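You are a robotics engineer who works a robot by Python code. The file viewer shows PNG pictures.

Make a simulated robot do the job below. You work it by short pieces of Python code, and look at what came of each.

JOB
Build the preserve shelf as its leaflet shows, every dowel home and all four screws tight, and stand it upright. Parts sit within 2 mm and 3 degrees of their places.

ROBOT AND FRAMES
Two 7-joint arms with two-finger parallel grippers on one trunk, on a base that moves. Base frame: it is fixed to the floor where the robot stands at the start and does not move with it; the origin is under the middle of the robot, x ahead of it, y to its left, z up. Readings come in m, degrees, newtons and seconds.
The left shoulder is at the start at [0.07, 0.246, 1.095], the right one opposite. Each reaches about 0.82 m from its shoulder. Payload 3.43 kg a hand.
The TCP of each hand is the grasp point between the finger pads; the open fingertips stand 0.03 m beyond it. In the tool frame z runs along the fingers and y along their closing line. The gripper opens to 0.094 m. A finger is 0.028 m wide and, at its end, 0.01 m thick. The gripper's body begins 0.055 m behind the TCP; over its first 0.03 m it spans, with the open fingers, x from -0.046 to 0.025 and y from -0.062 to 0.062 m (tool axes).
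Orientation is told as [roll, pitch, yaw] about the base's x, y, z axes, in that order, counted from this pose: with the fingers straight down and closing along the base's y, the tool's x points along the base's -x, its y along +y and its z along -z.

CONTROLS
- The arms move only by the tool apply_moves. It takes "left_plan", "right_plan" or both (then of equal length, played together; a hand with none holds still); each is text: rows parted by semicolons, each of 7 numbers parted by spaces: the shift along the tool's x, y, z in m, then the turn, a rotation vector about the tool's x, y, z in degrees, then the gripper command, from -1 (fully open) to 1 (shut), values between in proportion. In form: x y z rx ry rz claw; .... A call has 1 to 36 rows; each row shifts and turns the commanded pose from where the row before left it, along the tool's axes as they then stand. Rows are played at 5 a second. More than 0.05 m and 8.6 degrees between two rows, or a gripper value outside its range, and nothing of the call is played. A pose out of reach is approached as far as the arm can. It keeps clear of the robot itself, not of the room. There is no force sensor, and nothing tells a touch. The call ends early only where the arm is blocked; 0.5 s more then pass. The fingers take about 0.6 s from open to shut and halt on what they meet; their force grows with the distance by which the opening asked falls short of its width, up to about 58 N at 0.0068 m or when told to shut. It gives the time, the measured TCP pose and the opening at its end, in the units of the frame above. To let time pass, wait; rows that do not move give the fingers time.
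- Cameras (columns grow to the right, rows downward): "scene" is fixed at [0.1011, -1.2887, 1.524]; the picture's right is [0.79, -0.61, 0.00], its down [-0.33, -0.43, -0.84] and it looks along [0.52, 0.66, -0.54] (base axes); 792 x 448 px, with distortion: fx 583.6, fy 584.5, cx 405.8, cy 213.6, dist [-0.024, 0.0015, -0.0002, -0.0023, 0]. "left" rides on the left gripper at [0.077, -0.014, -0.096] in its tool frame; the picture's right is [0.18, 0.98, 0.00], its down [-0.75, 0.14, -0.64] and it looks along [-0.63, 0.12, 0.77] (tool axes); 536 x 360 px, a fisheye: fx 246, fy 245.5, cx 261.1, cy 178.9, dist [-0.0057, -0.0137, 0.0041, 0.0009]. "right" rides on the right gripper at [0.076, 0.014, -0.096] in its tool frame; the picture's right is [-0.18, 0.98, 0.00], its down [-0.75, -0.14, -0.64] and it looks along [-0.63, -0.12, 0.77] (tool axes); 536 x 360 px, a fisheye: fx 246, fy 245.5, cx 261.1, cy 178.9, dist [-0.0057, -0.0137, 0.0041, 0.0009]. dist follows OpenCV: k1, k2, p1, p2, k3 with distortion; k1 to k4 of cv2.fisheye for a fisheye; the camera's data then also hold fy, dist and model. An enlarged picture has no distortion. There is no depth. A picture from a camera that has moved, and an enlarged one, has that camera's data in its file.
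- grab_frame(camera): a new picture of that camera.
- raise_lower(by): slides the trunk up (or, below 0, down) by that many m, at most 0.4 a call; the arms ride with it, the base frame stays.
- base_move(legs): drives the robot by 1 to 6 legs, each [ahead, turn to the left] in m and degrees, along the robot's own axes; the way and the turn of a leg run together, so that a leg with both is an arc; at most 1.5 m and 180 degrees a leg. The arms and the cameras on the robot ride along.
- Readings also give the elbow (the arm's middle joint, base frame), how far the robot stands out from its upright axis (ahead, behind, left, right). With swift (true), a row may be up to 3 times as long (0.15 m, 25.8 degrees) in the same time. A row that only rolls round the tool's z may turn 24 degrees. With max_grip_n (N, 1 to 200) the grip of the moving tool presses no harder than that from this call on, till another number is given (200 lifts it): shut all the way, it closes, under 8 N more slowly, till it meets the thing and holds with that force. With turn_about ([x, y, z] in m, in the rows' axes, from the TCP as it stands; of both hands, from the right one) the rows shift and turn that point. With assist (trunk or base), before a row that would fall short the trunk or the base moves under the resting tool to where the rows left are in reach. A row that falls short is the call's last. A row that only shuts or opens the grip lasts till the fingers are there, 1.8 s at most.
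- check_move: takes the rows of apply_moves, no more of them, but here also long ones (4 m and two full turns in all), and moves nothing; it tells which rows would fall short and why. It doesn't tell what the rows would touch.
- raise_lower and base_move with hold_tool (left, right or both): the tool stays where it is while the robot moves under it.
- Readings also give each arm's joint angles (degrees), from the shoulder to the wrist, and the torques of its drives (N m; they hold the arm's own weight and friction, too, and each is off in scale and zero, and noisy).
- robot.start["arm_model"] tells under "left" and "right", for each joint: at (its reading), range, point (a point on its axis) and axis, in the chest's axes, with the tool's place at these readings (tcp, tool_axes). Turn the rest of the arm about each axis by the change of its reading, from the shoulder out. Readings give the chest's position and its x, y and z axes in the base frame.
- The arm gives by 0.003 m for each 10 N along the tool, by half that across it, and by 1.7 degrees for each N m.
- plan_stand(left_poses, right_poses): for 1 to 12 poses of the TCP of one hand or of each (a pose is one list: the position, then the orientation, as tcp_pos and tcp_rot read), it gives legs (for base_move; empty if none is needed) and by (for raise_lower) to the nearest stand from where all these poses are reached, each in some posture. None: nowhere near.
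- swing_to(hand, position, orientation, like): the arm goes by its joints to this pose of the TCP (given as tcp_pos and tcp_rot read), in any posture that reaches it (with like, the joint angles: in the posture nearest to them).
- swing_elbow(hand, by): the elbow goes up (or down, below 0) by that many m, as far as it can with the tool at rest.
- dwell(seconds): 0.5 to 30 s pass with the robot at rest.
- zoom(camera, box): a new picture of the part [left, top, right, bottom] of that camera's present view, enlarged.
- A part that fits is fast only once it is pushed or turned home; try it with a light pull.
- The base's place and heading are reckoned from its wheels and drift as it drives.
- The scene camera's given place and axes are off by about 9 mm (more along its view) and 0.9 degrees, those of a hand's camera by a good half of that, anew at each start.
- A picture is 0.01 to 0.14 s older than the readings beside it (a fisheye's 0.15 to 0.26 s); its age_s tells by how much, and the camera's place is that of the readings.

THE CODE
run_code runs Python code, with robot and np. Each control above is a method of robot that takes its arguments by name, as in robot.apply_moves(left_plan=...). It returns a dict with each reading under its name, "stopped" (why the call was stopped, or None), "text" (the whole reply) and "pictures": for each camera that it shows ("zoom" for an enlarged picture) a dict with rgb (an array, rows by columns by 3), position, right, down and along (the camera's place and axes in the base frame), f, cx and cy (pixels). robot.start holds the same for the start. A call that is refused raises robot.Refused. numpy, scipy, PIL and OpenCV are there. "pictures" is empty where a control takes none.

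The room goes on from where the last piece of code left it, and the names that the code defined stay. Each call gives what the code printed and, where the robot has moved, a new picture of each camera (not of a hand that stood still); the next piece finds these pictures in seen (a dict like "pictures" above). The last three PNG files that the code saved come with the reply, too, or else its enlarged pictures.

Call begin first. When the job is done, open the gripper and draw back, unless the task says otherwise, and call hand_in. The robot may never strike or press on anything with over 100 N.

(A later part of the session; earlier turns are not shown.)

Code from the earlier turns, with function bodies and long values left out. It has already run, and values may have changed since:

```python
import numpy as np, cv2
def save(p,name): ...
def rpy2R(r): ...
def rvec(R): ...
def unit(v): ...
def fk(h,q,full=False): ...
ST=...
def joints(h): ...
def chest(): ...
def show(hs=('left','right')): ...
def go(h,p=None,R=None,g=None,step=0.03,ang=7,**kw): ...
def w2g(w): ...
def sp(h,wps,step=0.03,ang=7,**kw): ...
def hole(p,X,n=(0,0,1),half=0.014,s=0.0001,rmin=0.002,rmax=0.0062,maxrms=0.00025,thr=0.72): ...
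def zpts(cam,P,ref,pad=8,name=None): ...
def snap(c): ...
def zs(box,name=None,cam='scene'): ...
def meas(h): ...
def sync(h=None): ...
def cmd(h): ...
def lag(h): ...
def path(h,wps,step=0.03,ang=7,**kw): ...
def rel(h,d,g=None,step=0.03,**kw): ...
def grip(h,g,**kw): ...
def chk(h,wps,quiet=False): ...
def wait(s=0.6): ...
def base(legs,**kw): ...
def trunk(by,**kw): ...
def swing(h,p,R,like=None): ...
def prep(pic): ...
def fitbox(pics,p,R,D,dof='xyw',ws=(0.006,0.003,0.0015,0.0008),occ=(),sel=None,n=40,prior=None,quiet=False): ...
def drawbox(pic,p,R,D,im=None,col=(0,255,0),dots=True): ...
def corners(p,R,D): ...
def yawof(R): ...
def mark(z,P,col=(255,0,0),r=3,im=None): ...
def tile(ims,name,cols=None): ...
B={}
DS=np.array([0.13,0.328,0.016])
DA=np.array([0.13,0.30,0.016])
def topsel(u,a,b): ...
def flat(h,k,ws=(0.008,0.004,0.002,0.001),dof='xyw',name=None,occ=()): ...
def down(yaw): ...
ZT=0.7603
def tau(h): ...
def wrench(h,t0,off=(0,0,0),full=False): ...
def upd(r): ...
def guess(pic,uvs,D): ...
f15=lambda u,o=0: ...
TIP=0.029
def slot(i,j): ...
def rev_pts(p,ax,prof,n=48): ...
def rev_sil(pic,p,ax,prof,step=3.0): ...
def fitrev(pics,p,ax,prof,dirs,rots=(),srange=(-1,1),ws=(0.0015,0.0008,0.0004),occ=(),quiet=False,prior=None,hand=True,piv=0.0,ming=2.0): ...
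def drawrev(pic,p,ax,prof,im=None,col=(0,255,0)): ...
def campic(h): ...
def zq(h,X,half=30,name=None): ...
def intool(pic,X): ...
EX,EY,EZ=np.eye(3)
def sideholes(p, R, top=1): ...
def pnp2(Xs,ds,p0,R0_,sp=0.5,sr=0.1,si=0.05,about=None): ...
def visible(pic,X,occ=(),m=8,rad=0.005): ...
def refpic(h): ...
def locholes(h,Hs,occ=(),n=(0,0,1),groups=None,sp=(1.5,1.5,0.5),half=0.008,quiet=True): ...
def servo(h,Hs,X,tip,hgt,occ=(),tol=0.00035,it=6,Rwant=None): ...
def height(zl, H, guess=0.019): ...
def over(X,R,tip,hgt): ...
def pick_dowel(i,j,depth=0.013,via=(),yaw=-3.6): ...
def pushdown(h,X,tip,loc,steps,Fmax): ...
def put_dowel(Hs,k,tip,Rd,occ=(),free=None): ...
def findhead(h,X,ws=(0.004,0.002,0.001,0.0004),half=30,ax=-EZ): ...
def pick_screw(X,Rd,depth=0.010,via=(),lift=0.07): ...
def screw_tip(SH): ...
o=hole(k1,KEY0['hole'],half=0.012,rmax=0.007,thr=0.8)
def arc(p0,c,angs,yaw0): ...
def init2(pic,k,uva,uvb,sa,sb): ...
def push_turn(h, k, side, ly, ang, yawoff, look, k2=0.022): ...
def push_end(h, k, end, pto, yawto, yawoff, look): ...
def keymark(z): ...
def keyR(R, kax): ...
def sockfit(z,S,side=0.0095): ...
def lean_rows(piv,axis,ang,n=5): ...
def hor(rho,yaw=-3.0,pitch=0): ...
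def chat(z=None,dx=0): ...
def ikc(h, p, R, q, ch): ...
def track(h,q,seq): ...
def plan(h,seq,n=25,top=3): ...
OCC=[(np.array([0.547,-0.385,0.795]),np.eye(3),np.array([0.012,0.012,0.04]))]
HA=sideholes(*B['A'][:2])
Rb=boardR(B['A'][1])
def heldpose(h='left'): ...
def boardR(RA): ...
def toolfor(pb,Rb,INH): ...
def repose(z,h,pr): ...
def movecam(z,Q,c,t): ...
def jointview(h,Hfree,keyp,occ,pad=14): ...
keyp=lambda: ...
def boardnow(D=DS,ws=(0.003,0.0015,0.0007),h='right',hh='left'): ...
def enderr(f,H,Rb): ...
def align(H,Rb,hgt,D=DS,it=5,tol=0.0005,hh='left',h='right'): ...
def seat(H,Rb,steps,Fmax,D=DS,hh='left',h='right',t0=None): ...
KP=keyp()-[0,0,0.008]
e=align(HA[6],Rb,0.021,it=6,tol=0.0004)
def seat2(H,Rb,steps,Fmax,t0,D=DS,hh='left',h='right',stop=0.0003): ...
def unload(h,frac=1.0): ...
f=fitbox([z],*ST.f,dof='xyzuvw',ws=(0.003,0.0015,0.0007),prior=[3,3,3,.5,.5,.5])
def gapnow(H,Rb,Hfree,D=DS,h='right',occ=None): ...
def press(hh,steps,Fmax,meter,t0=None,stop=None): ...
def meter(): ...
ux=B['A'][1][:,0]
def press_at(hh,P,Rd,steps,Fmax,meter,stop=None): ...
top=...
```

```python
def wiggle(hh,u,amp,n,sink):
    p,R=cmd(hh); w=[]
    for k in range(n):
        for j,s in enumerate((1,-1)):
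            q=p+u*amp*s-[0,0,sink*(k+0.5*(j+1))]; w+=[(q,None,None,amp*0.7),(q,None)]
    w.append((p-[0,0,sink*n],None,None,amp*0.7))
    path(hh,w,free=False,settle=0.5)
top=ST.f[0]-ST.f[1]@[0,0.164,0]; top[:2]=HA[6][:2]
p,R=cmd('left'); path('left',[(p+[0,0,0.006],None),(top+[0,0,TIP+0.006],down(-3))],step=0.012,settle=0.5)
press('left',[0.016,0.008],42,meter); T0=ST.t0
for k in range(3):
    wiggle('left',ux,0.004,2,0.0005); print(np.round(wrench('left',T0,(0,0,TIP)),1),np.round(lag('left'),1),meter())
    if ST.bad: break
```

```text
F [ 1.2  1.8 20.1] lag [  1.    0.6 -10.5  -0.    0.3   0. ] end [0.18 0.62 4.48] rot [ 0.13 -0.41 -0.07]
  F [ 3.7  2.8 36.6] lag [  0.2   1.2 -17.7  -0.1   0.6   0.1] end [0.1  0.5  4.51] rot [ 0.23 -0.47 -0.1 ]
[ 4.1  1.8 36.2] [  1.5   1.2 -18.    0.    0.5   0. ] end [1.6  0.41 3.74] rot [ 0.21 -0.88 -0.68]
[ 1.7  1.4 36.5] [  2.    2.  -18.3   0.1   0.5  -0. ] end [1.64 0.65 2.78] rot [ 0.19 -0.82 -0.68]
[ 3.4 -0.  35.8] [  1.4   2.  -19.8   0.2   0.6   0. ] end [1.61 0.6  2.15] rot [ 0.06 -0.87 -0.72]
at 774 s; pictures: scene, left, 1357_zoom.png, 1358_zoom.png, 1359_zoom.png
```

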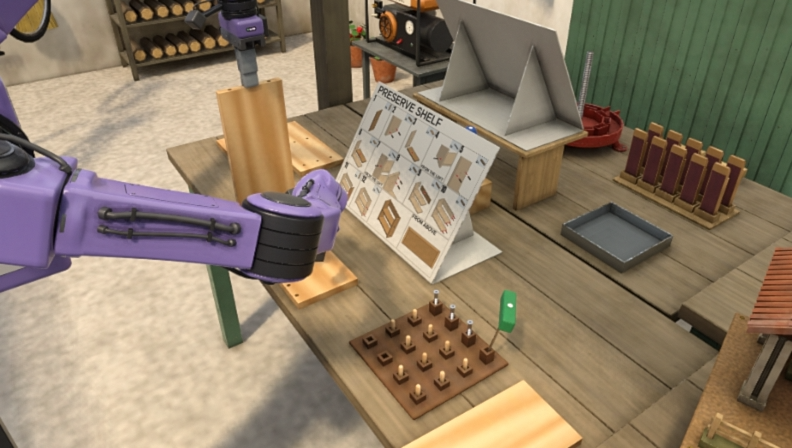

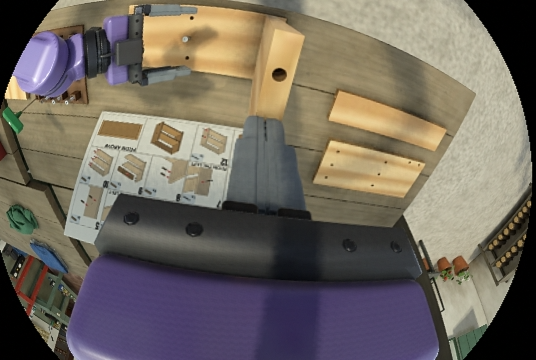

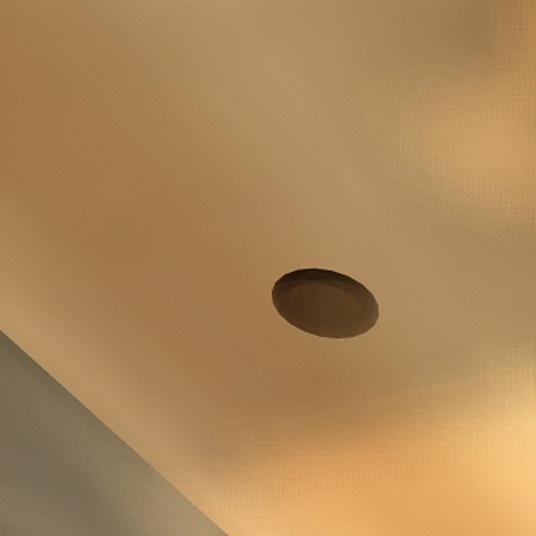

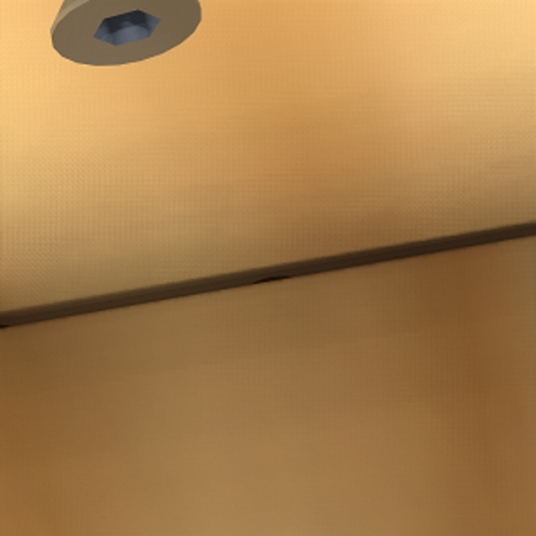

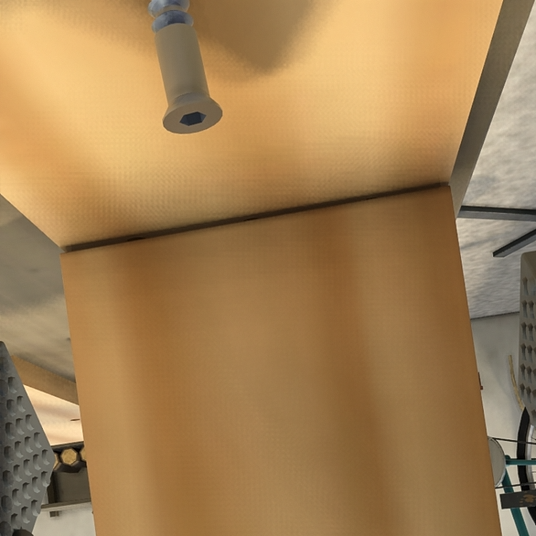

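```python
ims=[]
for k in range(4):
    wiggle('left',ux,0.004,2,0.0005); print(np.round(wrench('left',T0,(0,0,TIP)),1),np.round(lag('left'),1),meter(),meas('left')[0][2]-TIP)
    ims.append(ST.z['rgb'][130:330])
    if ST.bad: break
tile(ims,'a.png',2)
```

```text
[ 1.5  1.6 38.4] [  2.1   3.  -18.6   0.    0.6  -0. ] end [ 1.74  0.94 -0.06] rot [ 0.22 -0.84 -1.47] 1.1054512203545104
[ 1.9 -0.1 38.1] [  2.    2.5 -18.7   0.1   0.5  -0. ] end [ 1.73  0.88 -0.25] rot [ 0.13 -0.81 -1.19] 1.1045286615468797
[ 2.7 -0.1 39.8] [  2.1   2.5 -20.    0.1   0.6   0. ] end [ 1.5   0.89 -0.37] rot [ 0.03 -0.85 -1.75] 1.104887413866412
[ 3.6  0.5 42.1] [  1.7   3.4 -20.    0.1   0.5  -0. ] end [ 1.55  0.55 -0.16] rot [ 0.06 -0.62 -1.06] 1.1038470885045535
at 791 s; pictures: scene, a.png
```

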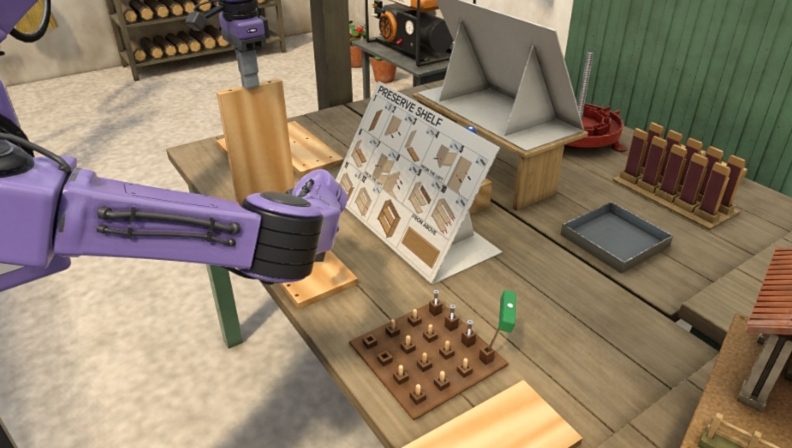

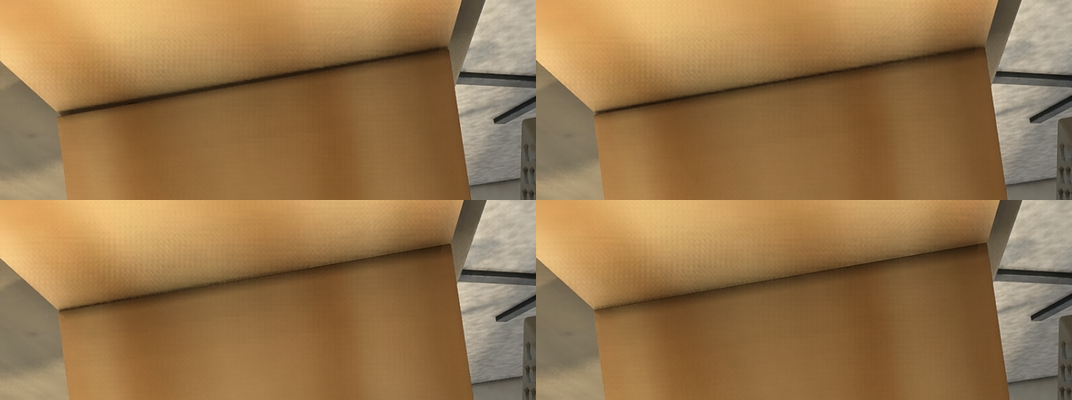

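```python
wiggle('left',ux,0.004,2,0.0003); print(np.round(wrench('left',T0,(0,0,TIP)),1),meas('left')[0][2]-TIP)
unload('left'); rel('left',[0,0,0.05],step=0.012,settle=0.5)
ims=[zq('right',HA[6]+ux*s+[0,-0.008,0.0],22)['rgb'] for s in (-0.058,0.058)]
tile(ims,'a.png')
sp('left',[([0.53,-0.05,1.2],None,-1),([0.50,0.10,1.12],None)])
sp('right',[([0.53,-0.44,0.93],rpy2R([0,-30,60])),([0.55,-0.43,0.98],down(-3))],settle=0.6)
OCCS=lambda: [(sideholes(*B['A'][:2])[6]+[0,0,0.164],boardR(B['A'][1]),DS+0.002)]
flat('right','A',name='b.png',occ=OCCS()); HA=sideholes(*B['A'][:2])
```

```text
[ 4.8  0.  43.9] 1.1042541246174258
unloaded [ 0.5 -0.1 -0.8  0.1 -0.  -0. ]
fit n=260 inl=1.00 rms=0.070 sd [0.0054 0.0119 0.0037]
A [ 0.5421 -0.369   0.7683] yaw -3.77
at 806 s; pictures: scene, right, left, a.png, b.png
```

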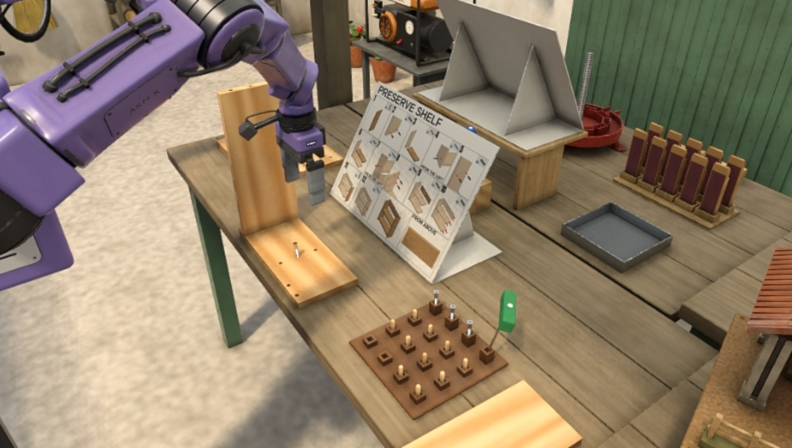

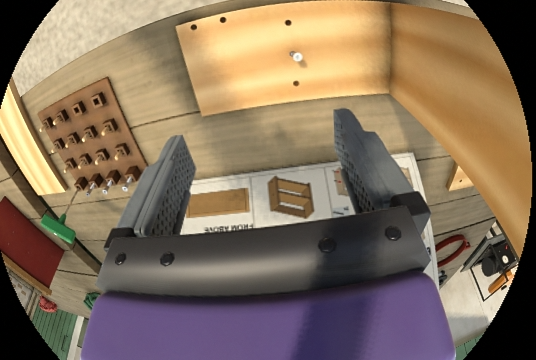

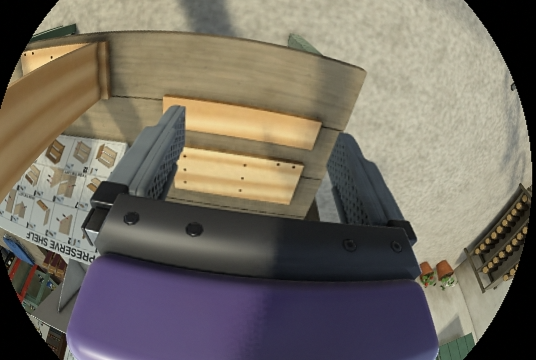

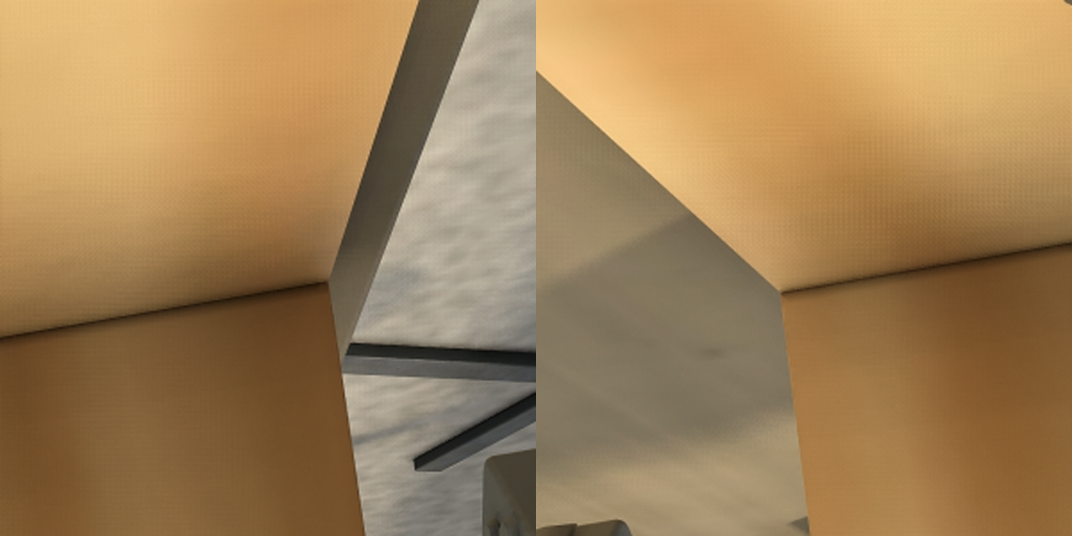

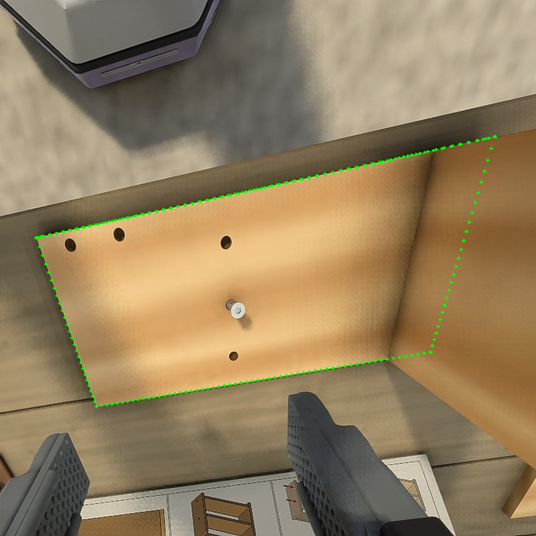

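```python
Xs=np.r_[HA[3][:2],ZT+0.050]
SH=pick_screw(Xs,down(-3),lift=0.06)
ims=ST.ims
STIP=screw_tip(SH)
tile(ims+ST.ims,'a.png')
```

```text
head [-1.75  1.94  0.  ] score 0.91 (98, np.float64(1.0))
head [-0.55 -0.11  0.  ] score 0.92 (113, np.float64(1.0))
head in tool [ 0.4177 -0.2939 19.7982]
w 0.008
w 0.008
rev n=32 inl=0.44 rms=0.111 moved [1.1102 0.0864]
tip in tool [ 0.4931 -0.9688 69.7888]
at 814 s; pictures: scene, right, a.png
```

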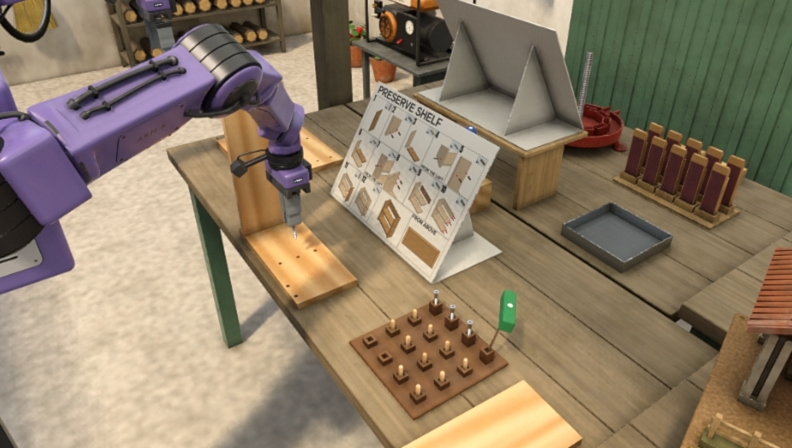

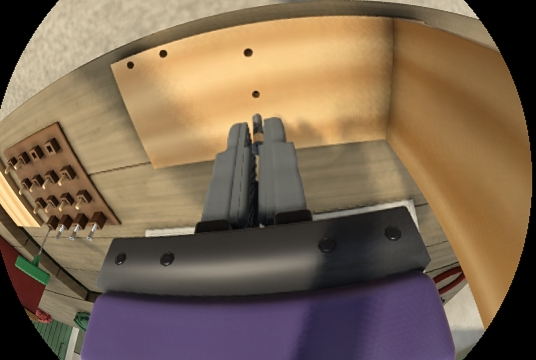

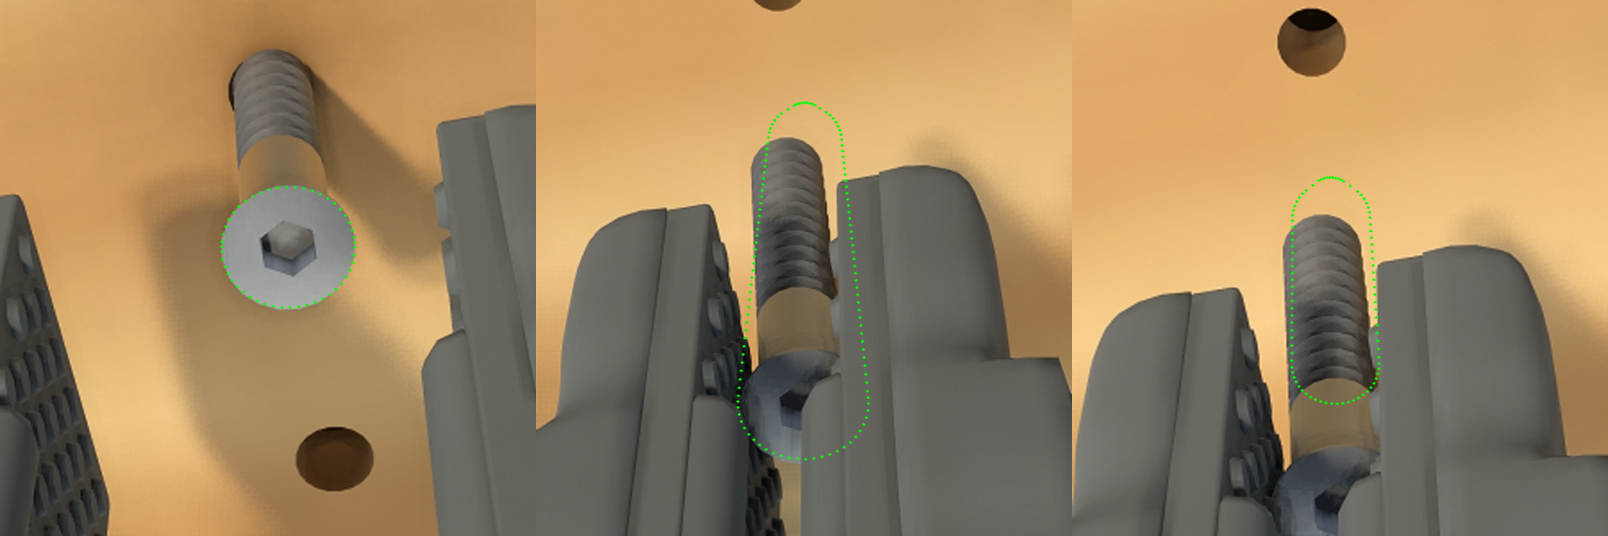

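```python
lib16='''
SCRT=[(0.0034,0.02),(0.0034,0.046),(0.002,0.050)]
def screw_tip(SH,g=(0,0)):
    pt,Rt=meas('right'); z=zq('right',pt+Rt@(SH+[0,0,0.035]),26); R=z['tR']; best=None
    for gx,gy in [g]+[(a,b) for a in (-0.004,-0.002,0.002,0.004) for b in (-0.0015,0,0.0015)]:
        p_,ax=fitrev([z],z['tp']+R@SH,R@unit([gx,gy,0.05]),SCRT,[],rots=[R[:,0],R[:,1]],srange=(0.03,1),ws=(0.001,0.0005),prior=[4,4],quiet=True,ming=3)
        sc=ST.fit[0]*ST.fit[1]
        if best is None or sc>best[0]: best=(sc,p_,ax,ST.fit)
        if ST.fit[0]>50 and ST.fit[1]>0.85: break
    _,p_,ax,ft=best; ST.ims=[drawrev(z,p_,ax,SCRT)]
    t=intool(z,p_+ax*0.05); print('tip in tool',t*1000,ft); return t
'''
open('lib16.py','w').write(lib16); exec(lib16)
STIP=screw_tip(SH,(-0.003,-0.0015)); tile(ST.ims,'a.png')
sp('right',[([0.52,-0.55,0.97],None),([0.42,-0.80,1.08],None)])
```

```text
tip in tool [-2.6773 -2.5237 69.6385] (51, np.float64(1.0))
at 820 s; pictures: scene, right, a.png
```

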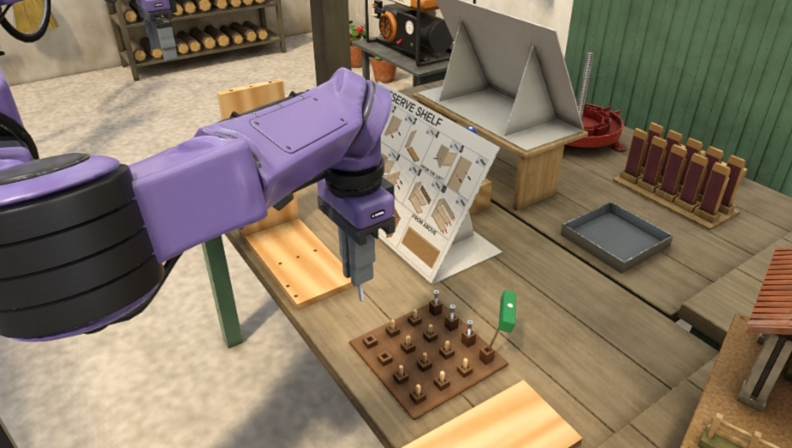

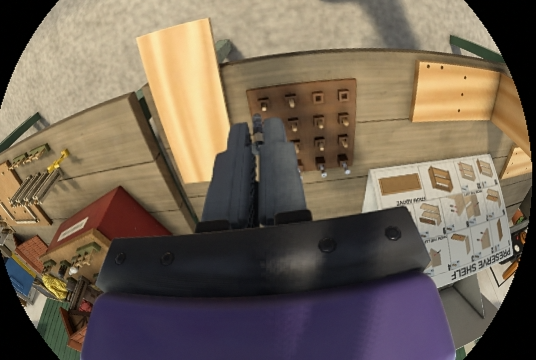

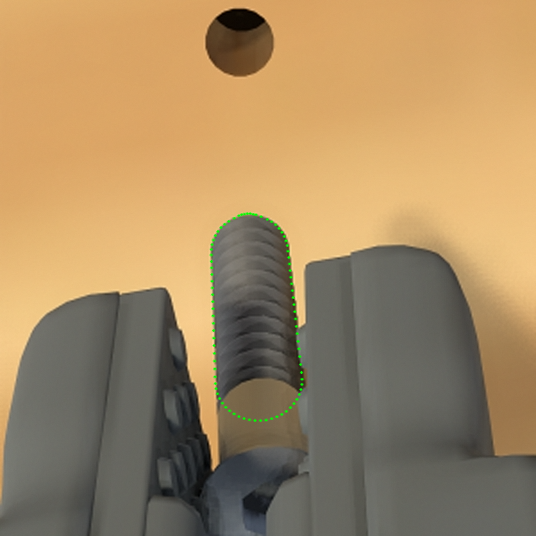

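```python
pA,RA,_=B['A']; yA=yawof(RA); ux=RA[:,0]
pg=HA[6]+[0,0,0.13]-ux*0.021; Rg=hor(0,yA); print(pg)
sp('left',[([0.48,0.14,1.05],None)])
swing('left',[0.47,0.10,1.0],hor(0,yA),like=[110,70,15,125,-90,85,-70]); show(['left'])
w1=[(pg-ux*0.10+[0,0.10,0.03],None,w2g(0.05)),(pg-ux*0.09,Rg)]
flipw=[(pg,None),(pg+[0,0,0.085],None),(pg+[0,-0.03,0.085],hor(-90,yA)),(pg+[0,-0.1,0.085],hor(-179,yA)),(np.r_[pg[0]-0.01,-0.45,0.975],hor(-180,yA))]
if chk('left',w1+flipw): path('left',w1,settle=0.6)
show(['left'])
pl=snap('left'); sh=(HA[6]+[0,0,0.164],boardR(RA),DS); save(drawbox(pl,*sh),'a.png')
```

```text
[ 0.5292 -0.2459  0.9063]
code98:4: UserWarning: Gimbal lock detected. Setting third angle to zero since it is not possible to uniquely determine all angles.
  swing('left',[0.47,0.10,1.0],hor(0,yA),like=[110,70,15,125,-90,85,-70]); show(['left'])
left [0.4702, 0.1002, 0.9978] [99.6, -89.8, -103.5] w 0.0939 q [128.4, 48.0, -36.1, 107.2, -94.4, 110.2, -26.7] el [0.2644, 0.0373, 1.326]
base [0.023, -0.4306, -1.8] chest [0.0198, -0.4275, 1.2328] t 826.0
every row is in reach
left [0.4392, -0.2388, 0.9074] [-61.7, -89.8, 58.0] w 0.0495 q [75.4, 43.3, 33.8, 121.3, -91.8, 127.5, -91.6] el [0.3123, -0.0065, 1.1524]
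base [0.023, -0.4306, -1.8] chest [0.0198, -0.4276, 1.2328] t 829.8
at 830 s; pictures: scene, left, a.png
```

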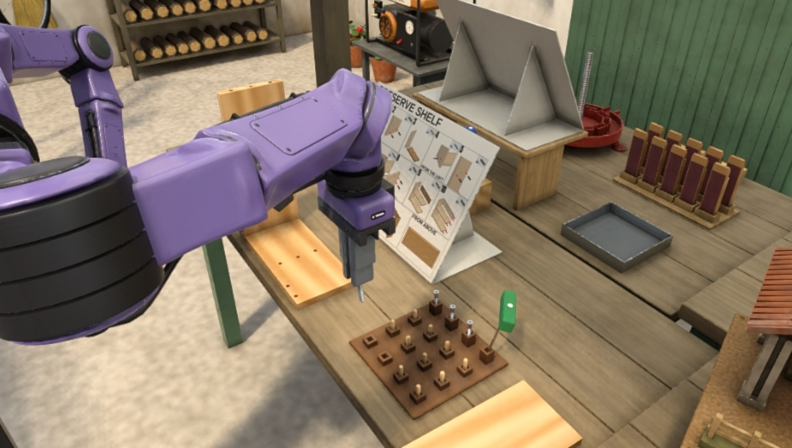

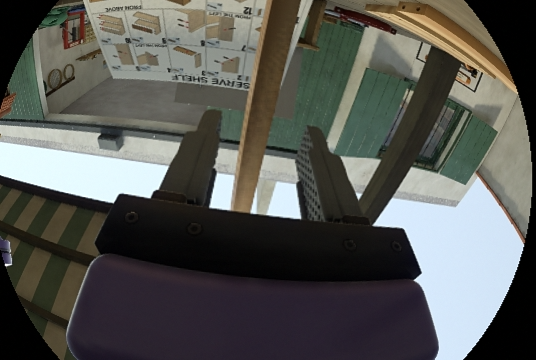

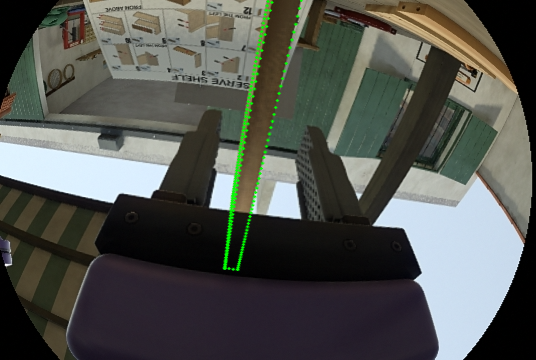

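```python
z=zs([190,0,350,210],None,'left'); f=fitbox([z],*sh,dof='y',ws=(0.004,0.002,0.001)); dy=f[0]-sh[0]; print(dy)
pg=pg+dy
go('left',pg,Rg,step=0.012,settle=0.5); t0=tau('left')
grip('left',1,settle=0.5); print(ST.r['left_width'],lag('left'))
pt,Rt=meas('left')
INH=(Rt.T@(f[0]-pt),Rt.T@f[1]); INA=(Rt.T@(pA+dy-pt),Rt.T@RA)
rel('left',[0,0,0.012],step=0.003,settle=0.6,free=False); print(wrench('left',t0,full=True),lag('left'),ST.r['left_width'])
sp('right',[([0.45,-0.88,1.05],None)])
zs([200,60,380,320],'a.png')
```

```text
fit n=199 inl=0.52 rms=0.048 sd [0.0055]
[0.     0.0001 0.    ]
0.0202 [-0.203   1.0927 -1.3063  0.0718 -0.0969  0.058 ]
[-1.3656  2.7993 -2.1761  0.4416  0.9514 -0.4612] [-1.7342  0.2386 -1.4085 -0.2524 -0.1801 -0.2168] 0.0202
at 838 s; pictures: scene, right, left, a.png
```

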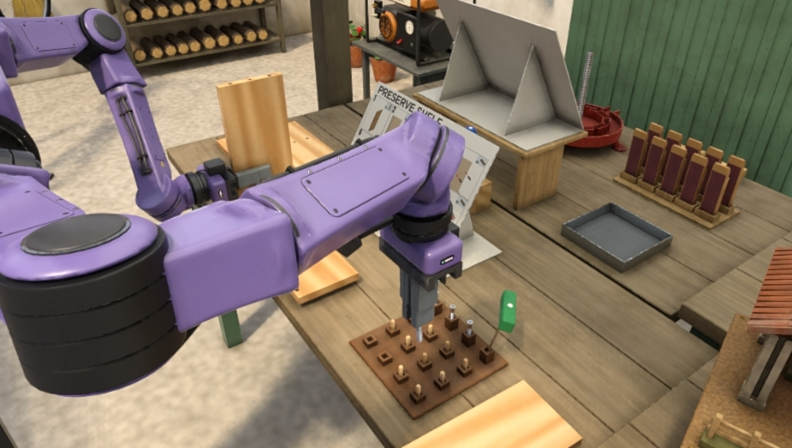

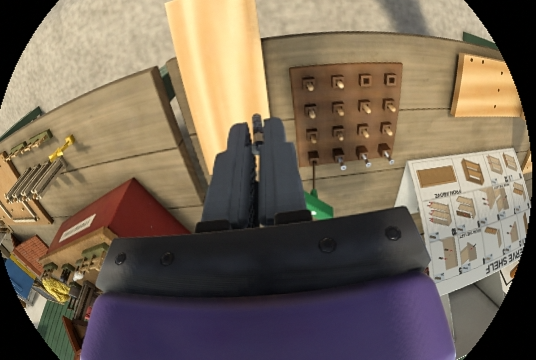

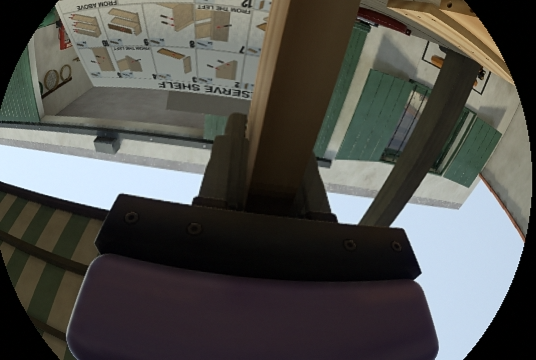

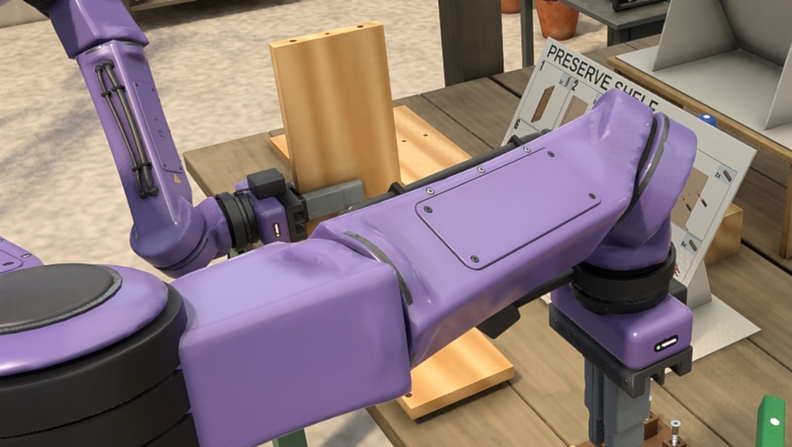

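```python
sp('right',[([0.47,-0.80,0.98],rpy2R([0,-50,85]))])
def heldA(h='left'):
    pt,Rt=meas(h); return pt+Rt@INA[0],Rt@INA[1]
sp('left',[(pg+[0,0,0.085],None,None,0.012),(pg+[0,-0.03,0.085],hor(-90,yA))],ang=5,settle=0.6,free=False)
pr=snap('right'); im=drawbox(pr,*heldA(),DA,drawbox(pr,*heldpose(),DS)); save(im,'a.png'); show(['left'])
```

```text
left [0.5309, -0.2763, 0.9927] [-90.2, 0.0, 86.6] w 0.0202 q [83.0, 47.5, 49.7, 123.1, -68.7, 105.2, 0.2] el [0.3139, 0.0056, 1.1869]
base [0.023, -0.4306, -1.8] chest [0.0216, -0.4285, 1.2342] t 847.6
at 848 s; pictures: scene, right, left, a.png
```

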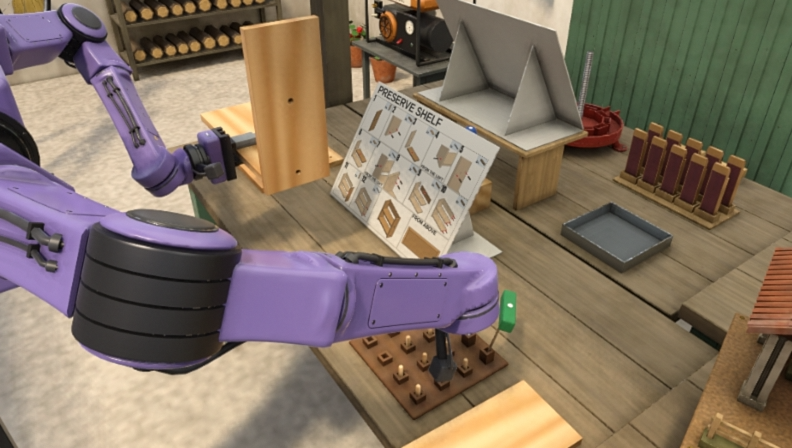

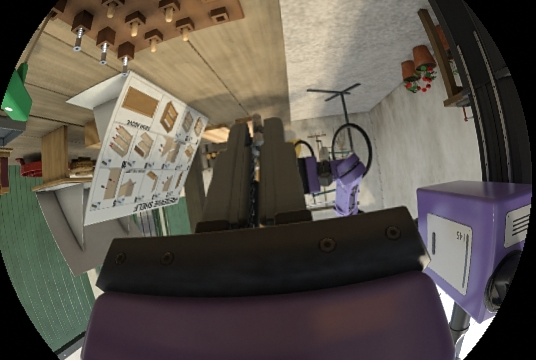

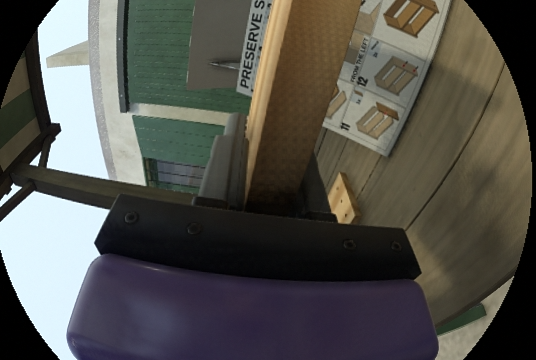

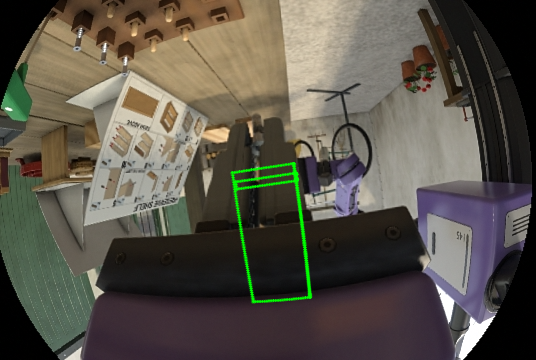

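```python
sp('right',[([0.42,-0.78,1.12],down(-3))])
pf=np.r_[pg[0]-0.012,-0.43,0.978]
sp('left',[(pg+[0,-0.1,0.085],hor(-179,yA)),(pf,hor(-180,yA))],ang=5,settle=0.6,free=False)
trunk(0.02,hold_tool='left')
base([[0.13,0]],hold_tool='left'); show()
S_=snap('scene'); print(corners(*heldpose(),DS)[:,2].min()-ZT)
def armpts(h):
    c,R=chest(); pp,RR,pts,axs=fk(h,joints(h),True); return pts@R.T+c
print(armpts('left'))
```

```text
chest [0.0223, -0.4295, 1.2504]
base [0.1519, -0.432, -2.1] out [0.466, 0.272, 0.4, 0.597]
left [0.5196, -0.4292, 0.979] [-103.0, 89.8, 73.4] w 0.0202 q [49.3, 22.6, 66.0, 119.4, -103.0, 138.9, 47.1] el [0.4319, -0.1065, 1.0602]
right [0.5523, -0.7836, 1.1404] [0.2, -0.1, -3.3] w 0.008 q [152.5, 76.3, 36.9, 120.7, -39.1, -110.9, 75.7] el [0.2631, -0.9607, 1.3171]
base [0.1519, -0.432, -2.1] chest [0.1529, -0.4331, 1.2501] t 862.2
0.02144574735167004
[[ 0.2286 -0.2582  1.2501]
 [ 0.2309 -0.189   1.2501]
 [ 0.2927 -0.1577  1.1977]
 [ 0.4363 -0.1095  1.0597]
 [ 0.4144 -0.2099  1.018 ]
 [ 0.3296 -0.4174  0.9787]
 [ 0.3845 -0.4208  0.9788]]
at 862 s; pictures: scene, right, left
```

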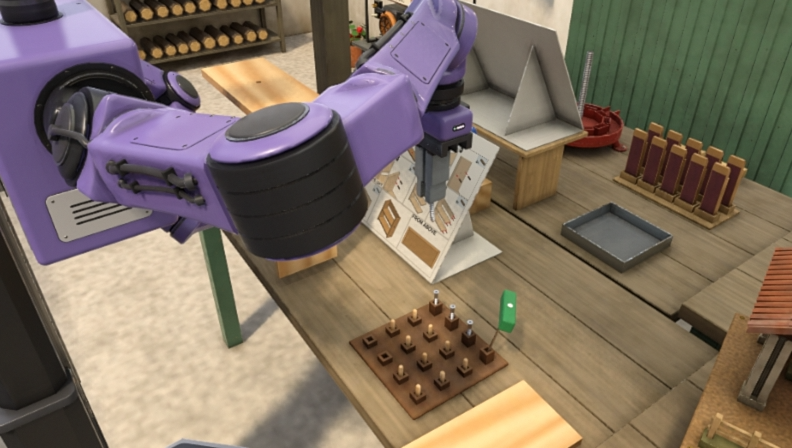

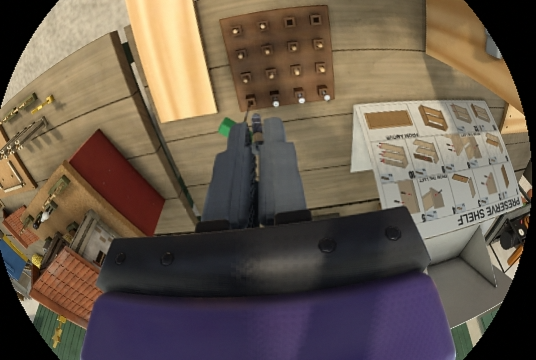

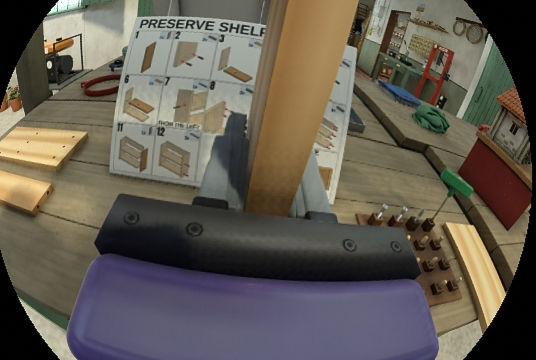

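```python
r=upd(robot.swing_elbow(hand='left',by=-0.07)); wait(); sync('left'); show(['left'])
def setdown(h,gap,Fth=3.5,step=0.0015,off=(0,0,0)):
    rel(h,[0,0,-max(0,gap-0.004)],step=0.005,settle=0.6,free=False); t0=tau(h); l0=lag(h)[2]
    for k in range(8):
        rel(h,[0,0,-step],settle=0.5,free=False); F=wrench(h,t0,off); print('  ',np.round(F,1),np.round(lag(h)[2]-l0,1),'z %.4f'%meas(h)[0][2])
        if F[2]>Fth: return True
    return False
setdown('left',corners(*heldpose(),DS)[:,2].min()-ZT,off=INH[0]); print(corners(*heldpose(),DS)[:,2].min()-ZT)
show(['left'])
```

```text
left [0.5193, -0.4286, 0.9797] [-98.8, 89.8, 77.4] w 0.0202 q [17.2, 27.9, 93.7, 119.4, -103.4, 103.5, 55.0] el [0.3137, -0.0834, 0.9937]
base [0.1519, -0.432, -2.1] chest [0.1529, -0.4333, 1.2488] t 864.2
   [-0.2  0.4  0.1] -0.1 z 0.9589
   [-0.3  0.3  0.1] 0.0 z 0.9573
   [-0.9  0.6  1.7] -0.8 z 0.9567
   [ 0.4 -0.5  5.9] -2.1 z 0.9565
-0.0007972038328027953
left [0.5192, -0.4297, 0.9569] [-144.9, 89.6, 31.5] w 0.0202 q [17.6, 27.8, 92.1, 115.7, -104.3, 103.7, 58.8] el [0.3164, -0.0844, 0.9939]
base [0.1519, -0.432, -2.1] chest [0.1526, -0.4334, 1.2488] t 870.1
at 870 s; pictures: scene, left
```

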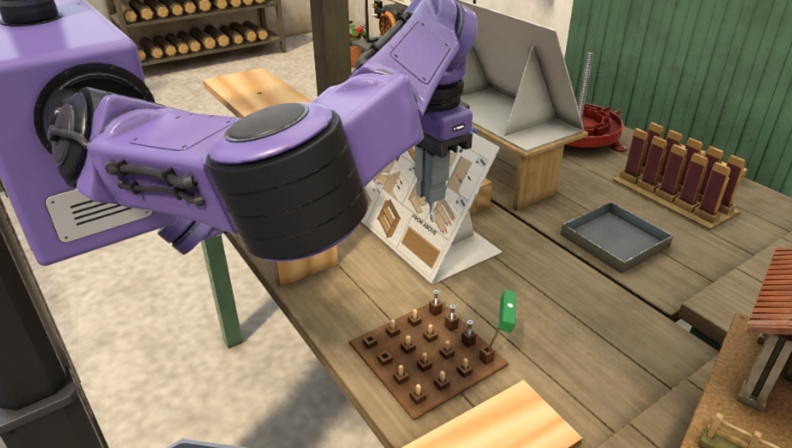

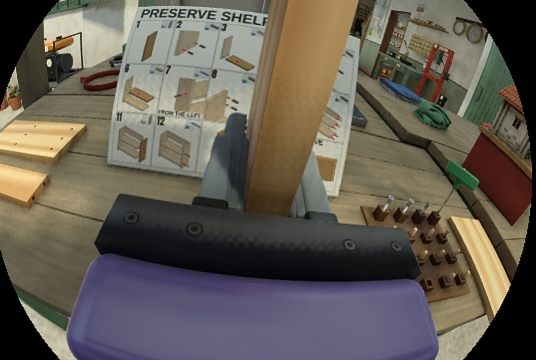

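```python
pAh,RAh=heldA()
def outer(p,R): return np.array([p+R@np.array([0,-(a+0.018),-0.008]) for a in (0,-0.14)])
HO=outer(pAh,RAh); print(HO,RAh[:,2])
Rs_=keyR(down(-3),unit(STIP-SH))
sp('right',[([0.52,-0.65,1.26],None),(over(HO[1],Rs_,STIP,0.09),Rs_)],settle=0.6); show(['right'])
ref=refpic('right'); z=zpts('right',corners(pAh,RAh,DA),ref,10)
fA=fitbox([z],pAh,RAh,DA,dof='xyzuvw',ws=(0.005,0.0025,0.001),sel=lambda u,a,b:a[2]<0 and b[2]<0,prior=[3,3,1,.5,.5,1])
print(fA[0]-pAh,rvec(fA[1]@RAh.T),fA[1][:,2]); HO=outer(*fA[:2])
z2=zq('right',HO[1],26)
tile([mark(z,HO,im=drawbox(z,*fA)),mark(z2,HO)],'a.png')
```

```text
[[ 0.5477 -0.2942  1.1045]
 [ 0.5388 -0.4339  1.1037]] [ 0.0033  0.0055 -1.    ]
right [0.5386, -0.4343, 1.2626] [2.9, 3.7, -2.7] w 0.008 q [144.3, 15.8, 66.2, 97.4, -4.8, -97.3, 96.2] el [0.3889, -0.7389, 1.4747]
base [0.1519, -0.432, -2.1] chest [0.1526, -0.4329, 1.2488] t 874.5
fit n=277 inl=0.92 rms=0.092 sd [0.0101 0.0214 0.0496 0.0262 0.0331 0.0057]
[ 0.0002  0.004  -0.0006] [-0.4846  0.1978  0.0669] [-0.0002 -0.0029 -1.    ]
at 875 s; pictures: scene, right, left, a.png
```

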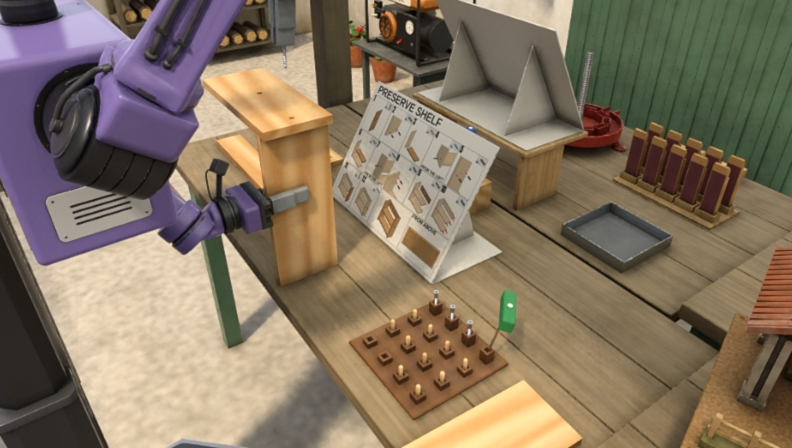

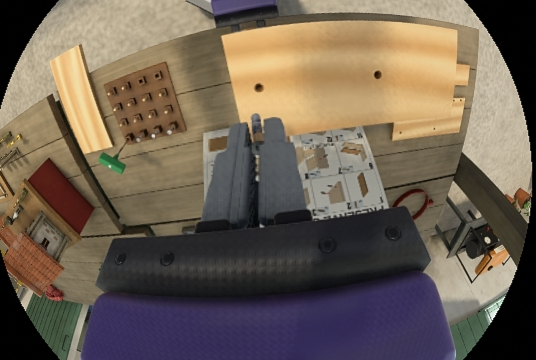

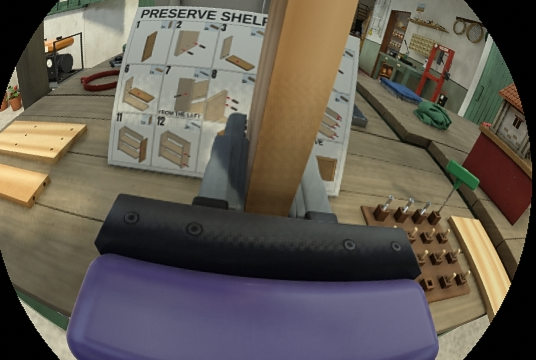

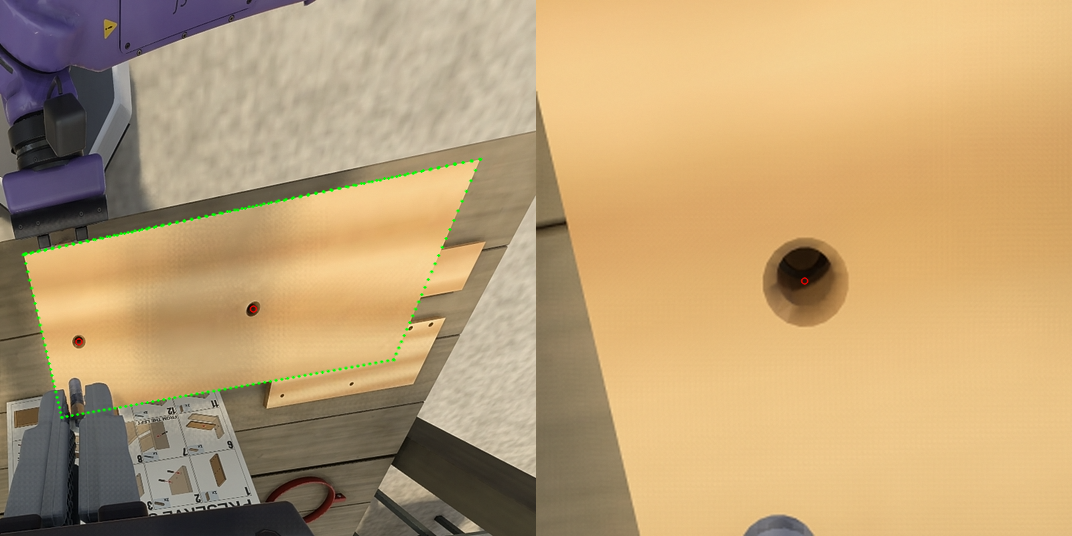

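```python
lib21='''
def csink(h,X,half=26):
    z=zq(h,X,half); o=hole(z,X,half=0.012,rmin=0.0045,rmax=0.007,thr=0.87,maxrms=0.0004); return o,z
def outer(p,R): return np.array([p+R@np.array([0,-(a+0.018),-0.008]) for a in (0,-0.14)])
def feel(h,steps,Fmax,ref,tip,t0=None,d=(0,0,-1)):
    t0=tau(h) if t0 is None else t0; ST.t0=t0
    for s in steps:
        rel(h,np.array(d)*s,step=0.003,free=False,settle=0.5); pt,Rt=meas(h); F=wrench(h,t0,tip)
        print('  tip',np.round((pt+Rt@tip-ref)*1000,1),'F',np.round(F,1),'lag',np.round(lag(h),1))
        if F[2]>Fmax or ST.bad: return True
    return False
'''
open('lib21.py','w').write(lib21); exec(lib21)
H=HO[1]
go('right',over(H,Rs_,STIP,0.018),Rs_,step=0.015,settle=0.6)
STIP=screw_tip(SH,(STIP-SH)[:2])
o,z=csink('right',H); print(o['X']-H,o['r'],o['rms']); H=o['X']
e=H+[0,0,0.002]-(z['tp']+z['tR']@STIP); rel('right',e,step=0.008,free=False,settle=0.6)
feel('right',[0.006,0.005,0.005,0.003,0.002,0.002,0.002,0.002],4,H,STIP)
z=zq('right',H,40); tile([ST.ims[0],z['rgb']],'a.png')
```

```text
tip in tool [ 5.5697 -1.0277 69.5215] (84, np.float64(0.5714285714285714))
Traceback (most recent call last):
  File "code104", line 17, in <module>
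    o,z=csink('right',H); print(o['X']-H,o['r'],o['rms']); H=o['X']
                                ~^^^^^
TypeError: 'NoneType' object is not subscriptable
at 877 s; pictures: scene, right, left, 1479_zoom.png, 1480_zoom.png
```

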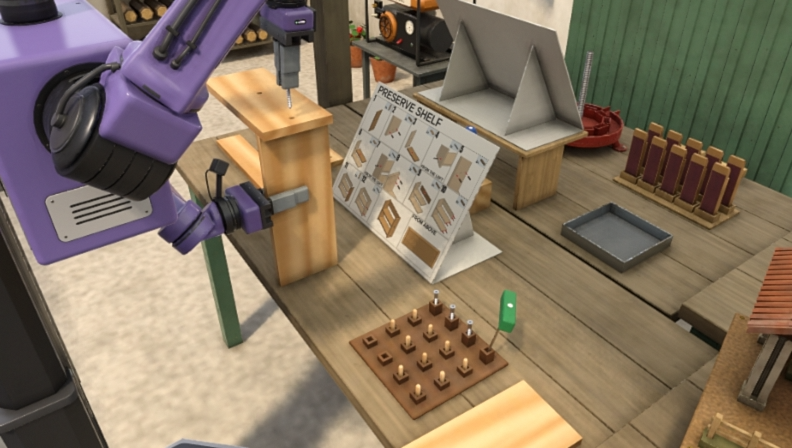

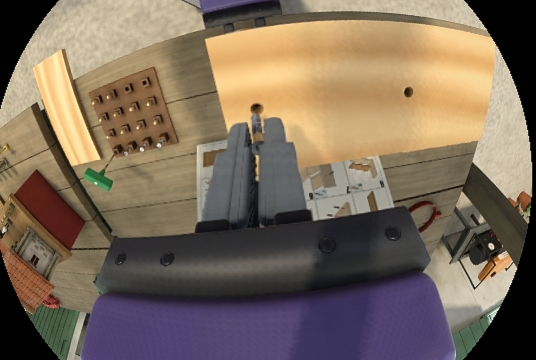

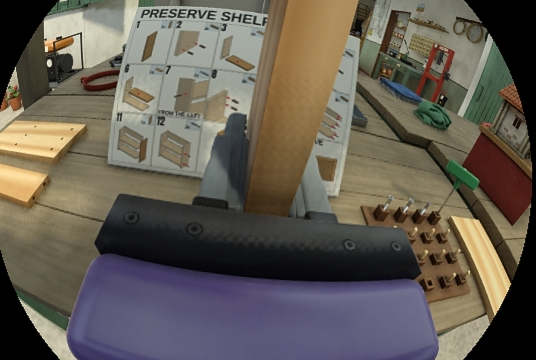

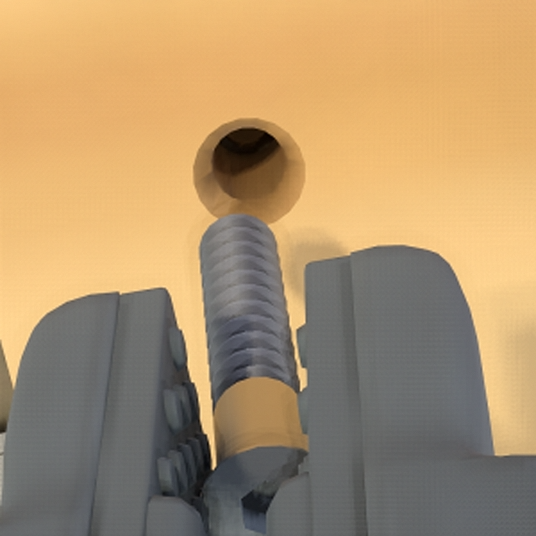

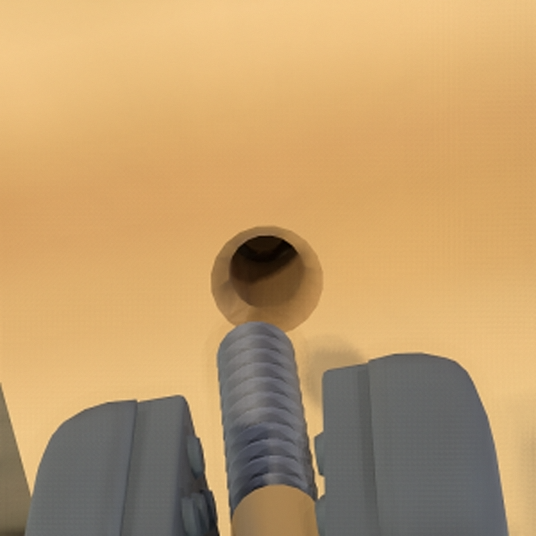

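```python
CS=[(0.0056,0),(0.0056,0.00001)]
def csink(h,X,half=26,ws=(0.002,0.001,0.0004)):
    z=zq(h,X,half); p_,_=fitrev([z],X,-EZ,CS,[EX,EY],ws=ws,quiet=True); print('csink',np.round((p_-X)*1000,2),ST.fit); return p_,z
def screw_tip1(SH,g):
    pt,Rt=meas('right'); z=zq('right',pt+Rt@(SH+[0,0,0.035]),26); R=z['tR']
    p_,ax=fitrev([z],z['tp']+R@SH,R@unit([g[0],g[1],0.05]),SCRT,[],rots=[R[:,0],R[:,1]],srange=(0.03,1),ws=(0.001,0.0005),prior=[4,4],quiet=True,ming=3)
    ST.ims=[drawrev(z,p_,ax,SCRT)]; t=intool(z,p_+ax*0.05); print('tip',t*1000,ST.fit); return t
STIP=screw_tip1(SH,(-0.0031,-0.0034))
H,z=csink('right',HO[1]); im=drawrev(z,H,-EZ,CS); tile([ST.ims[0],im],'a.png')
```

```text
tip [-2.3718 -3.614  69.5894] (42, np.float64(1.0))
csink [ 0.28 -0.29  0.  ] (98, np.float64(0.8469387755102041))
at 877 s; pictures: a.png
```

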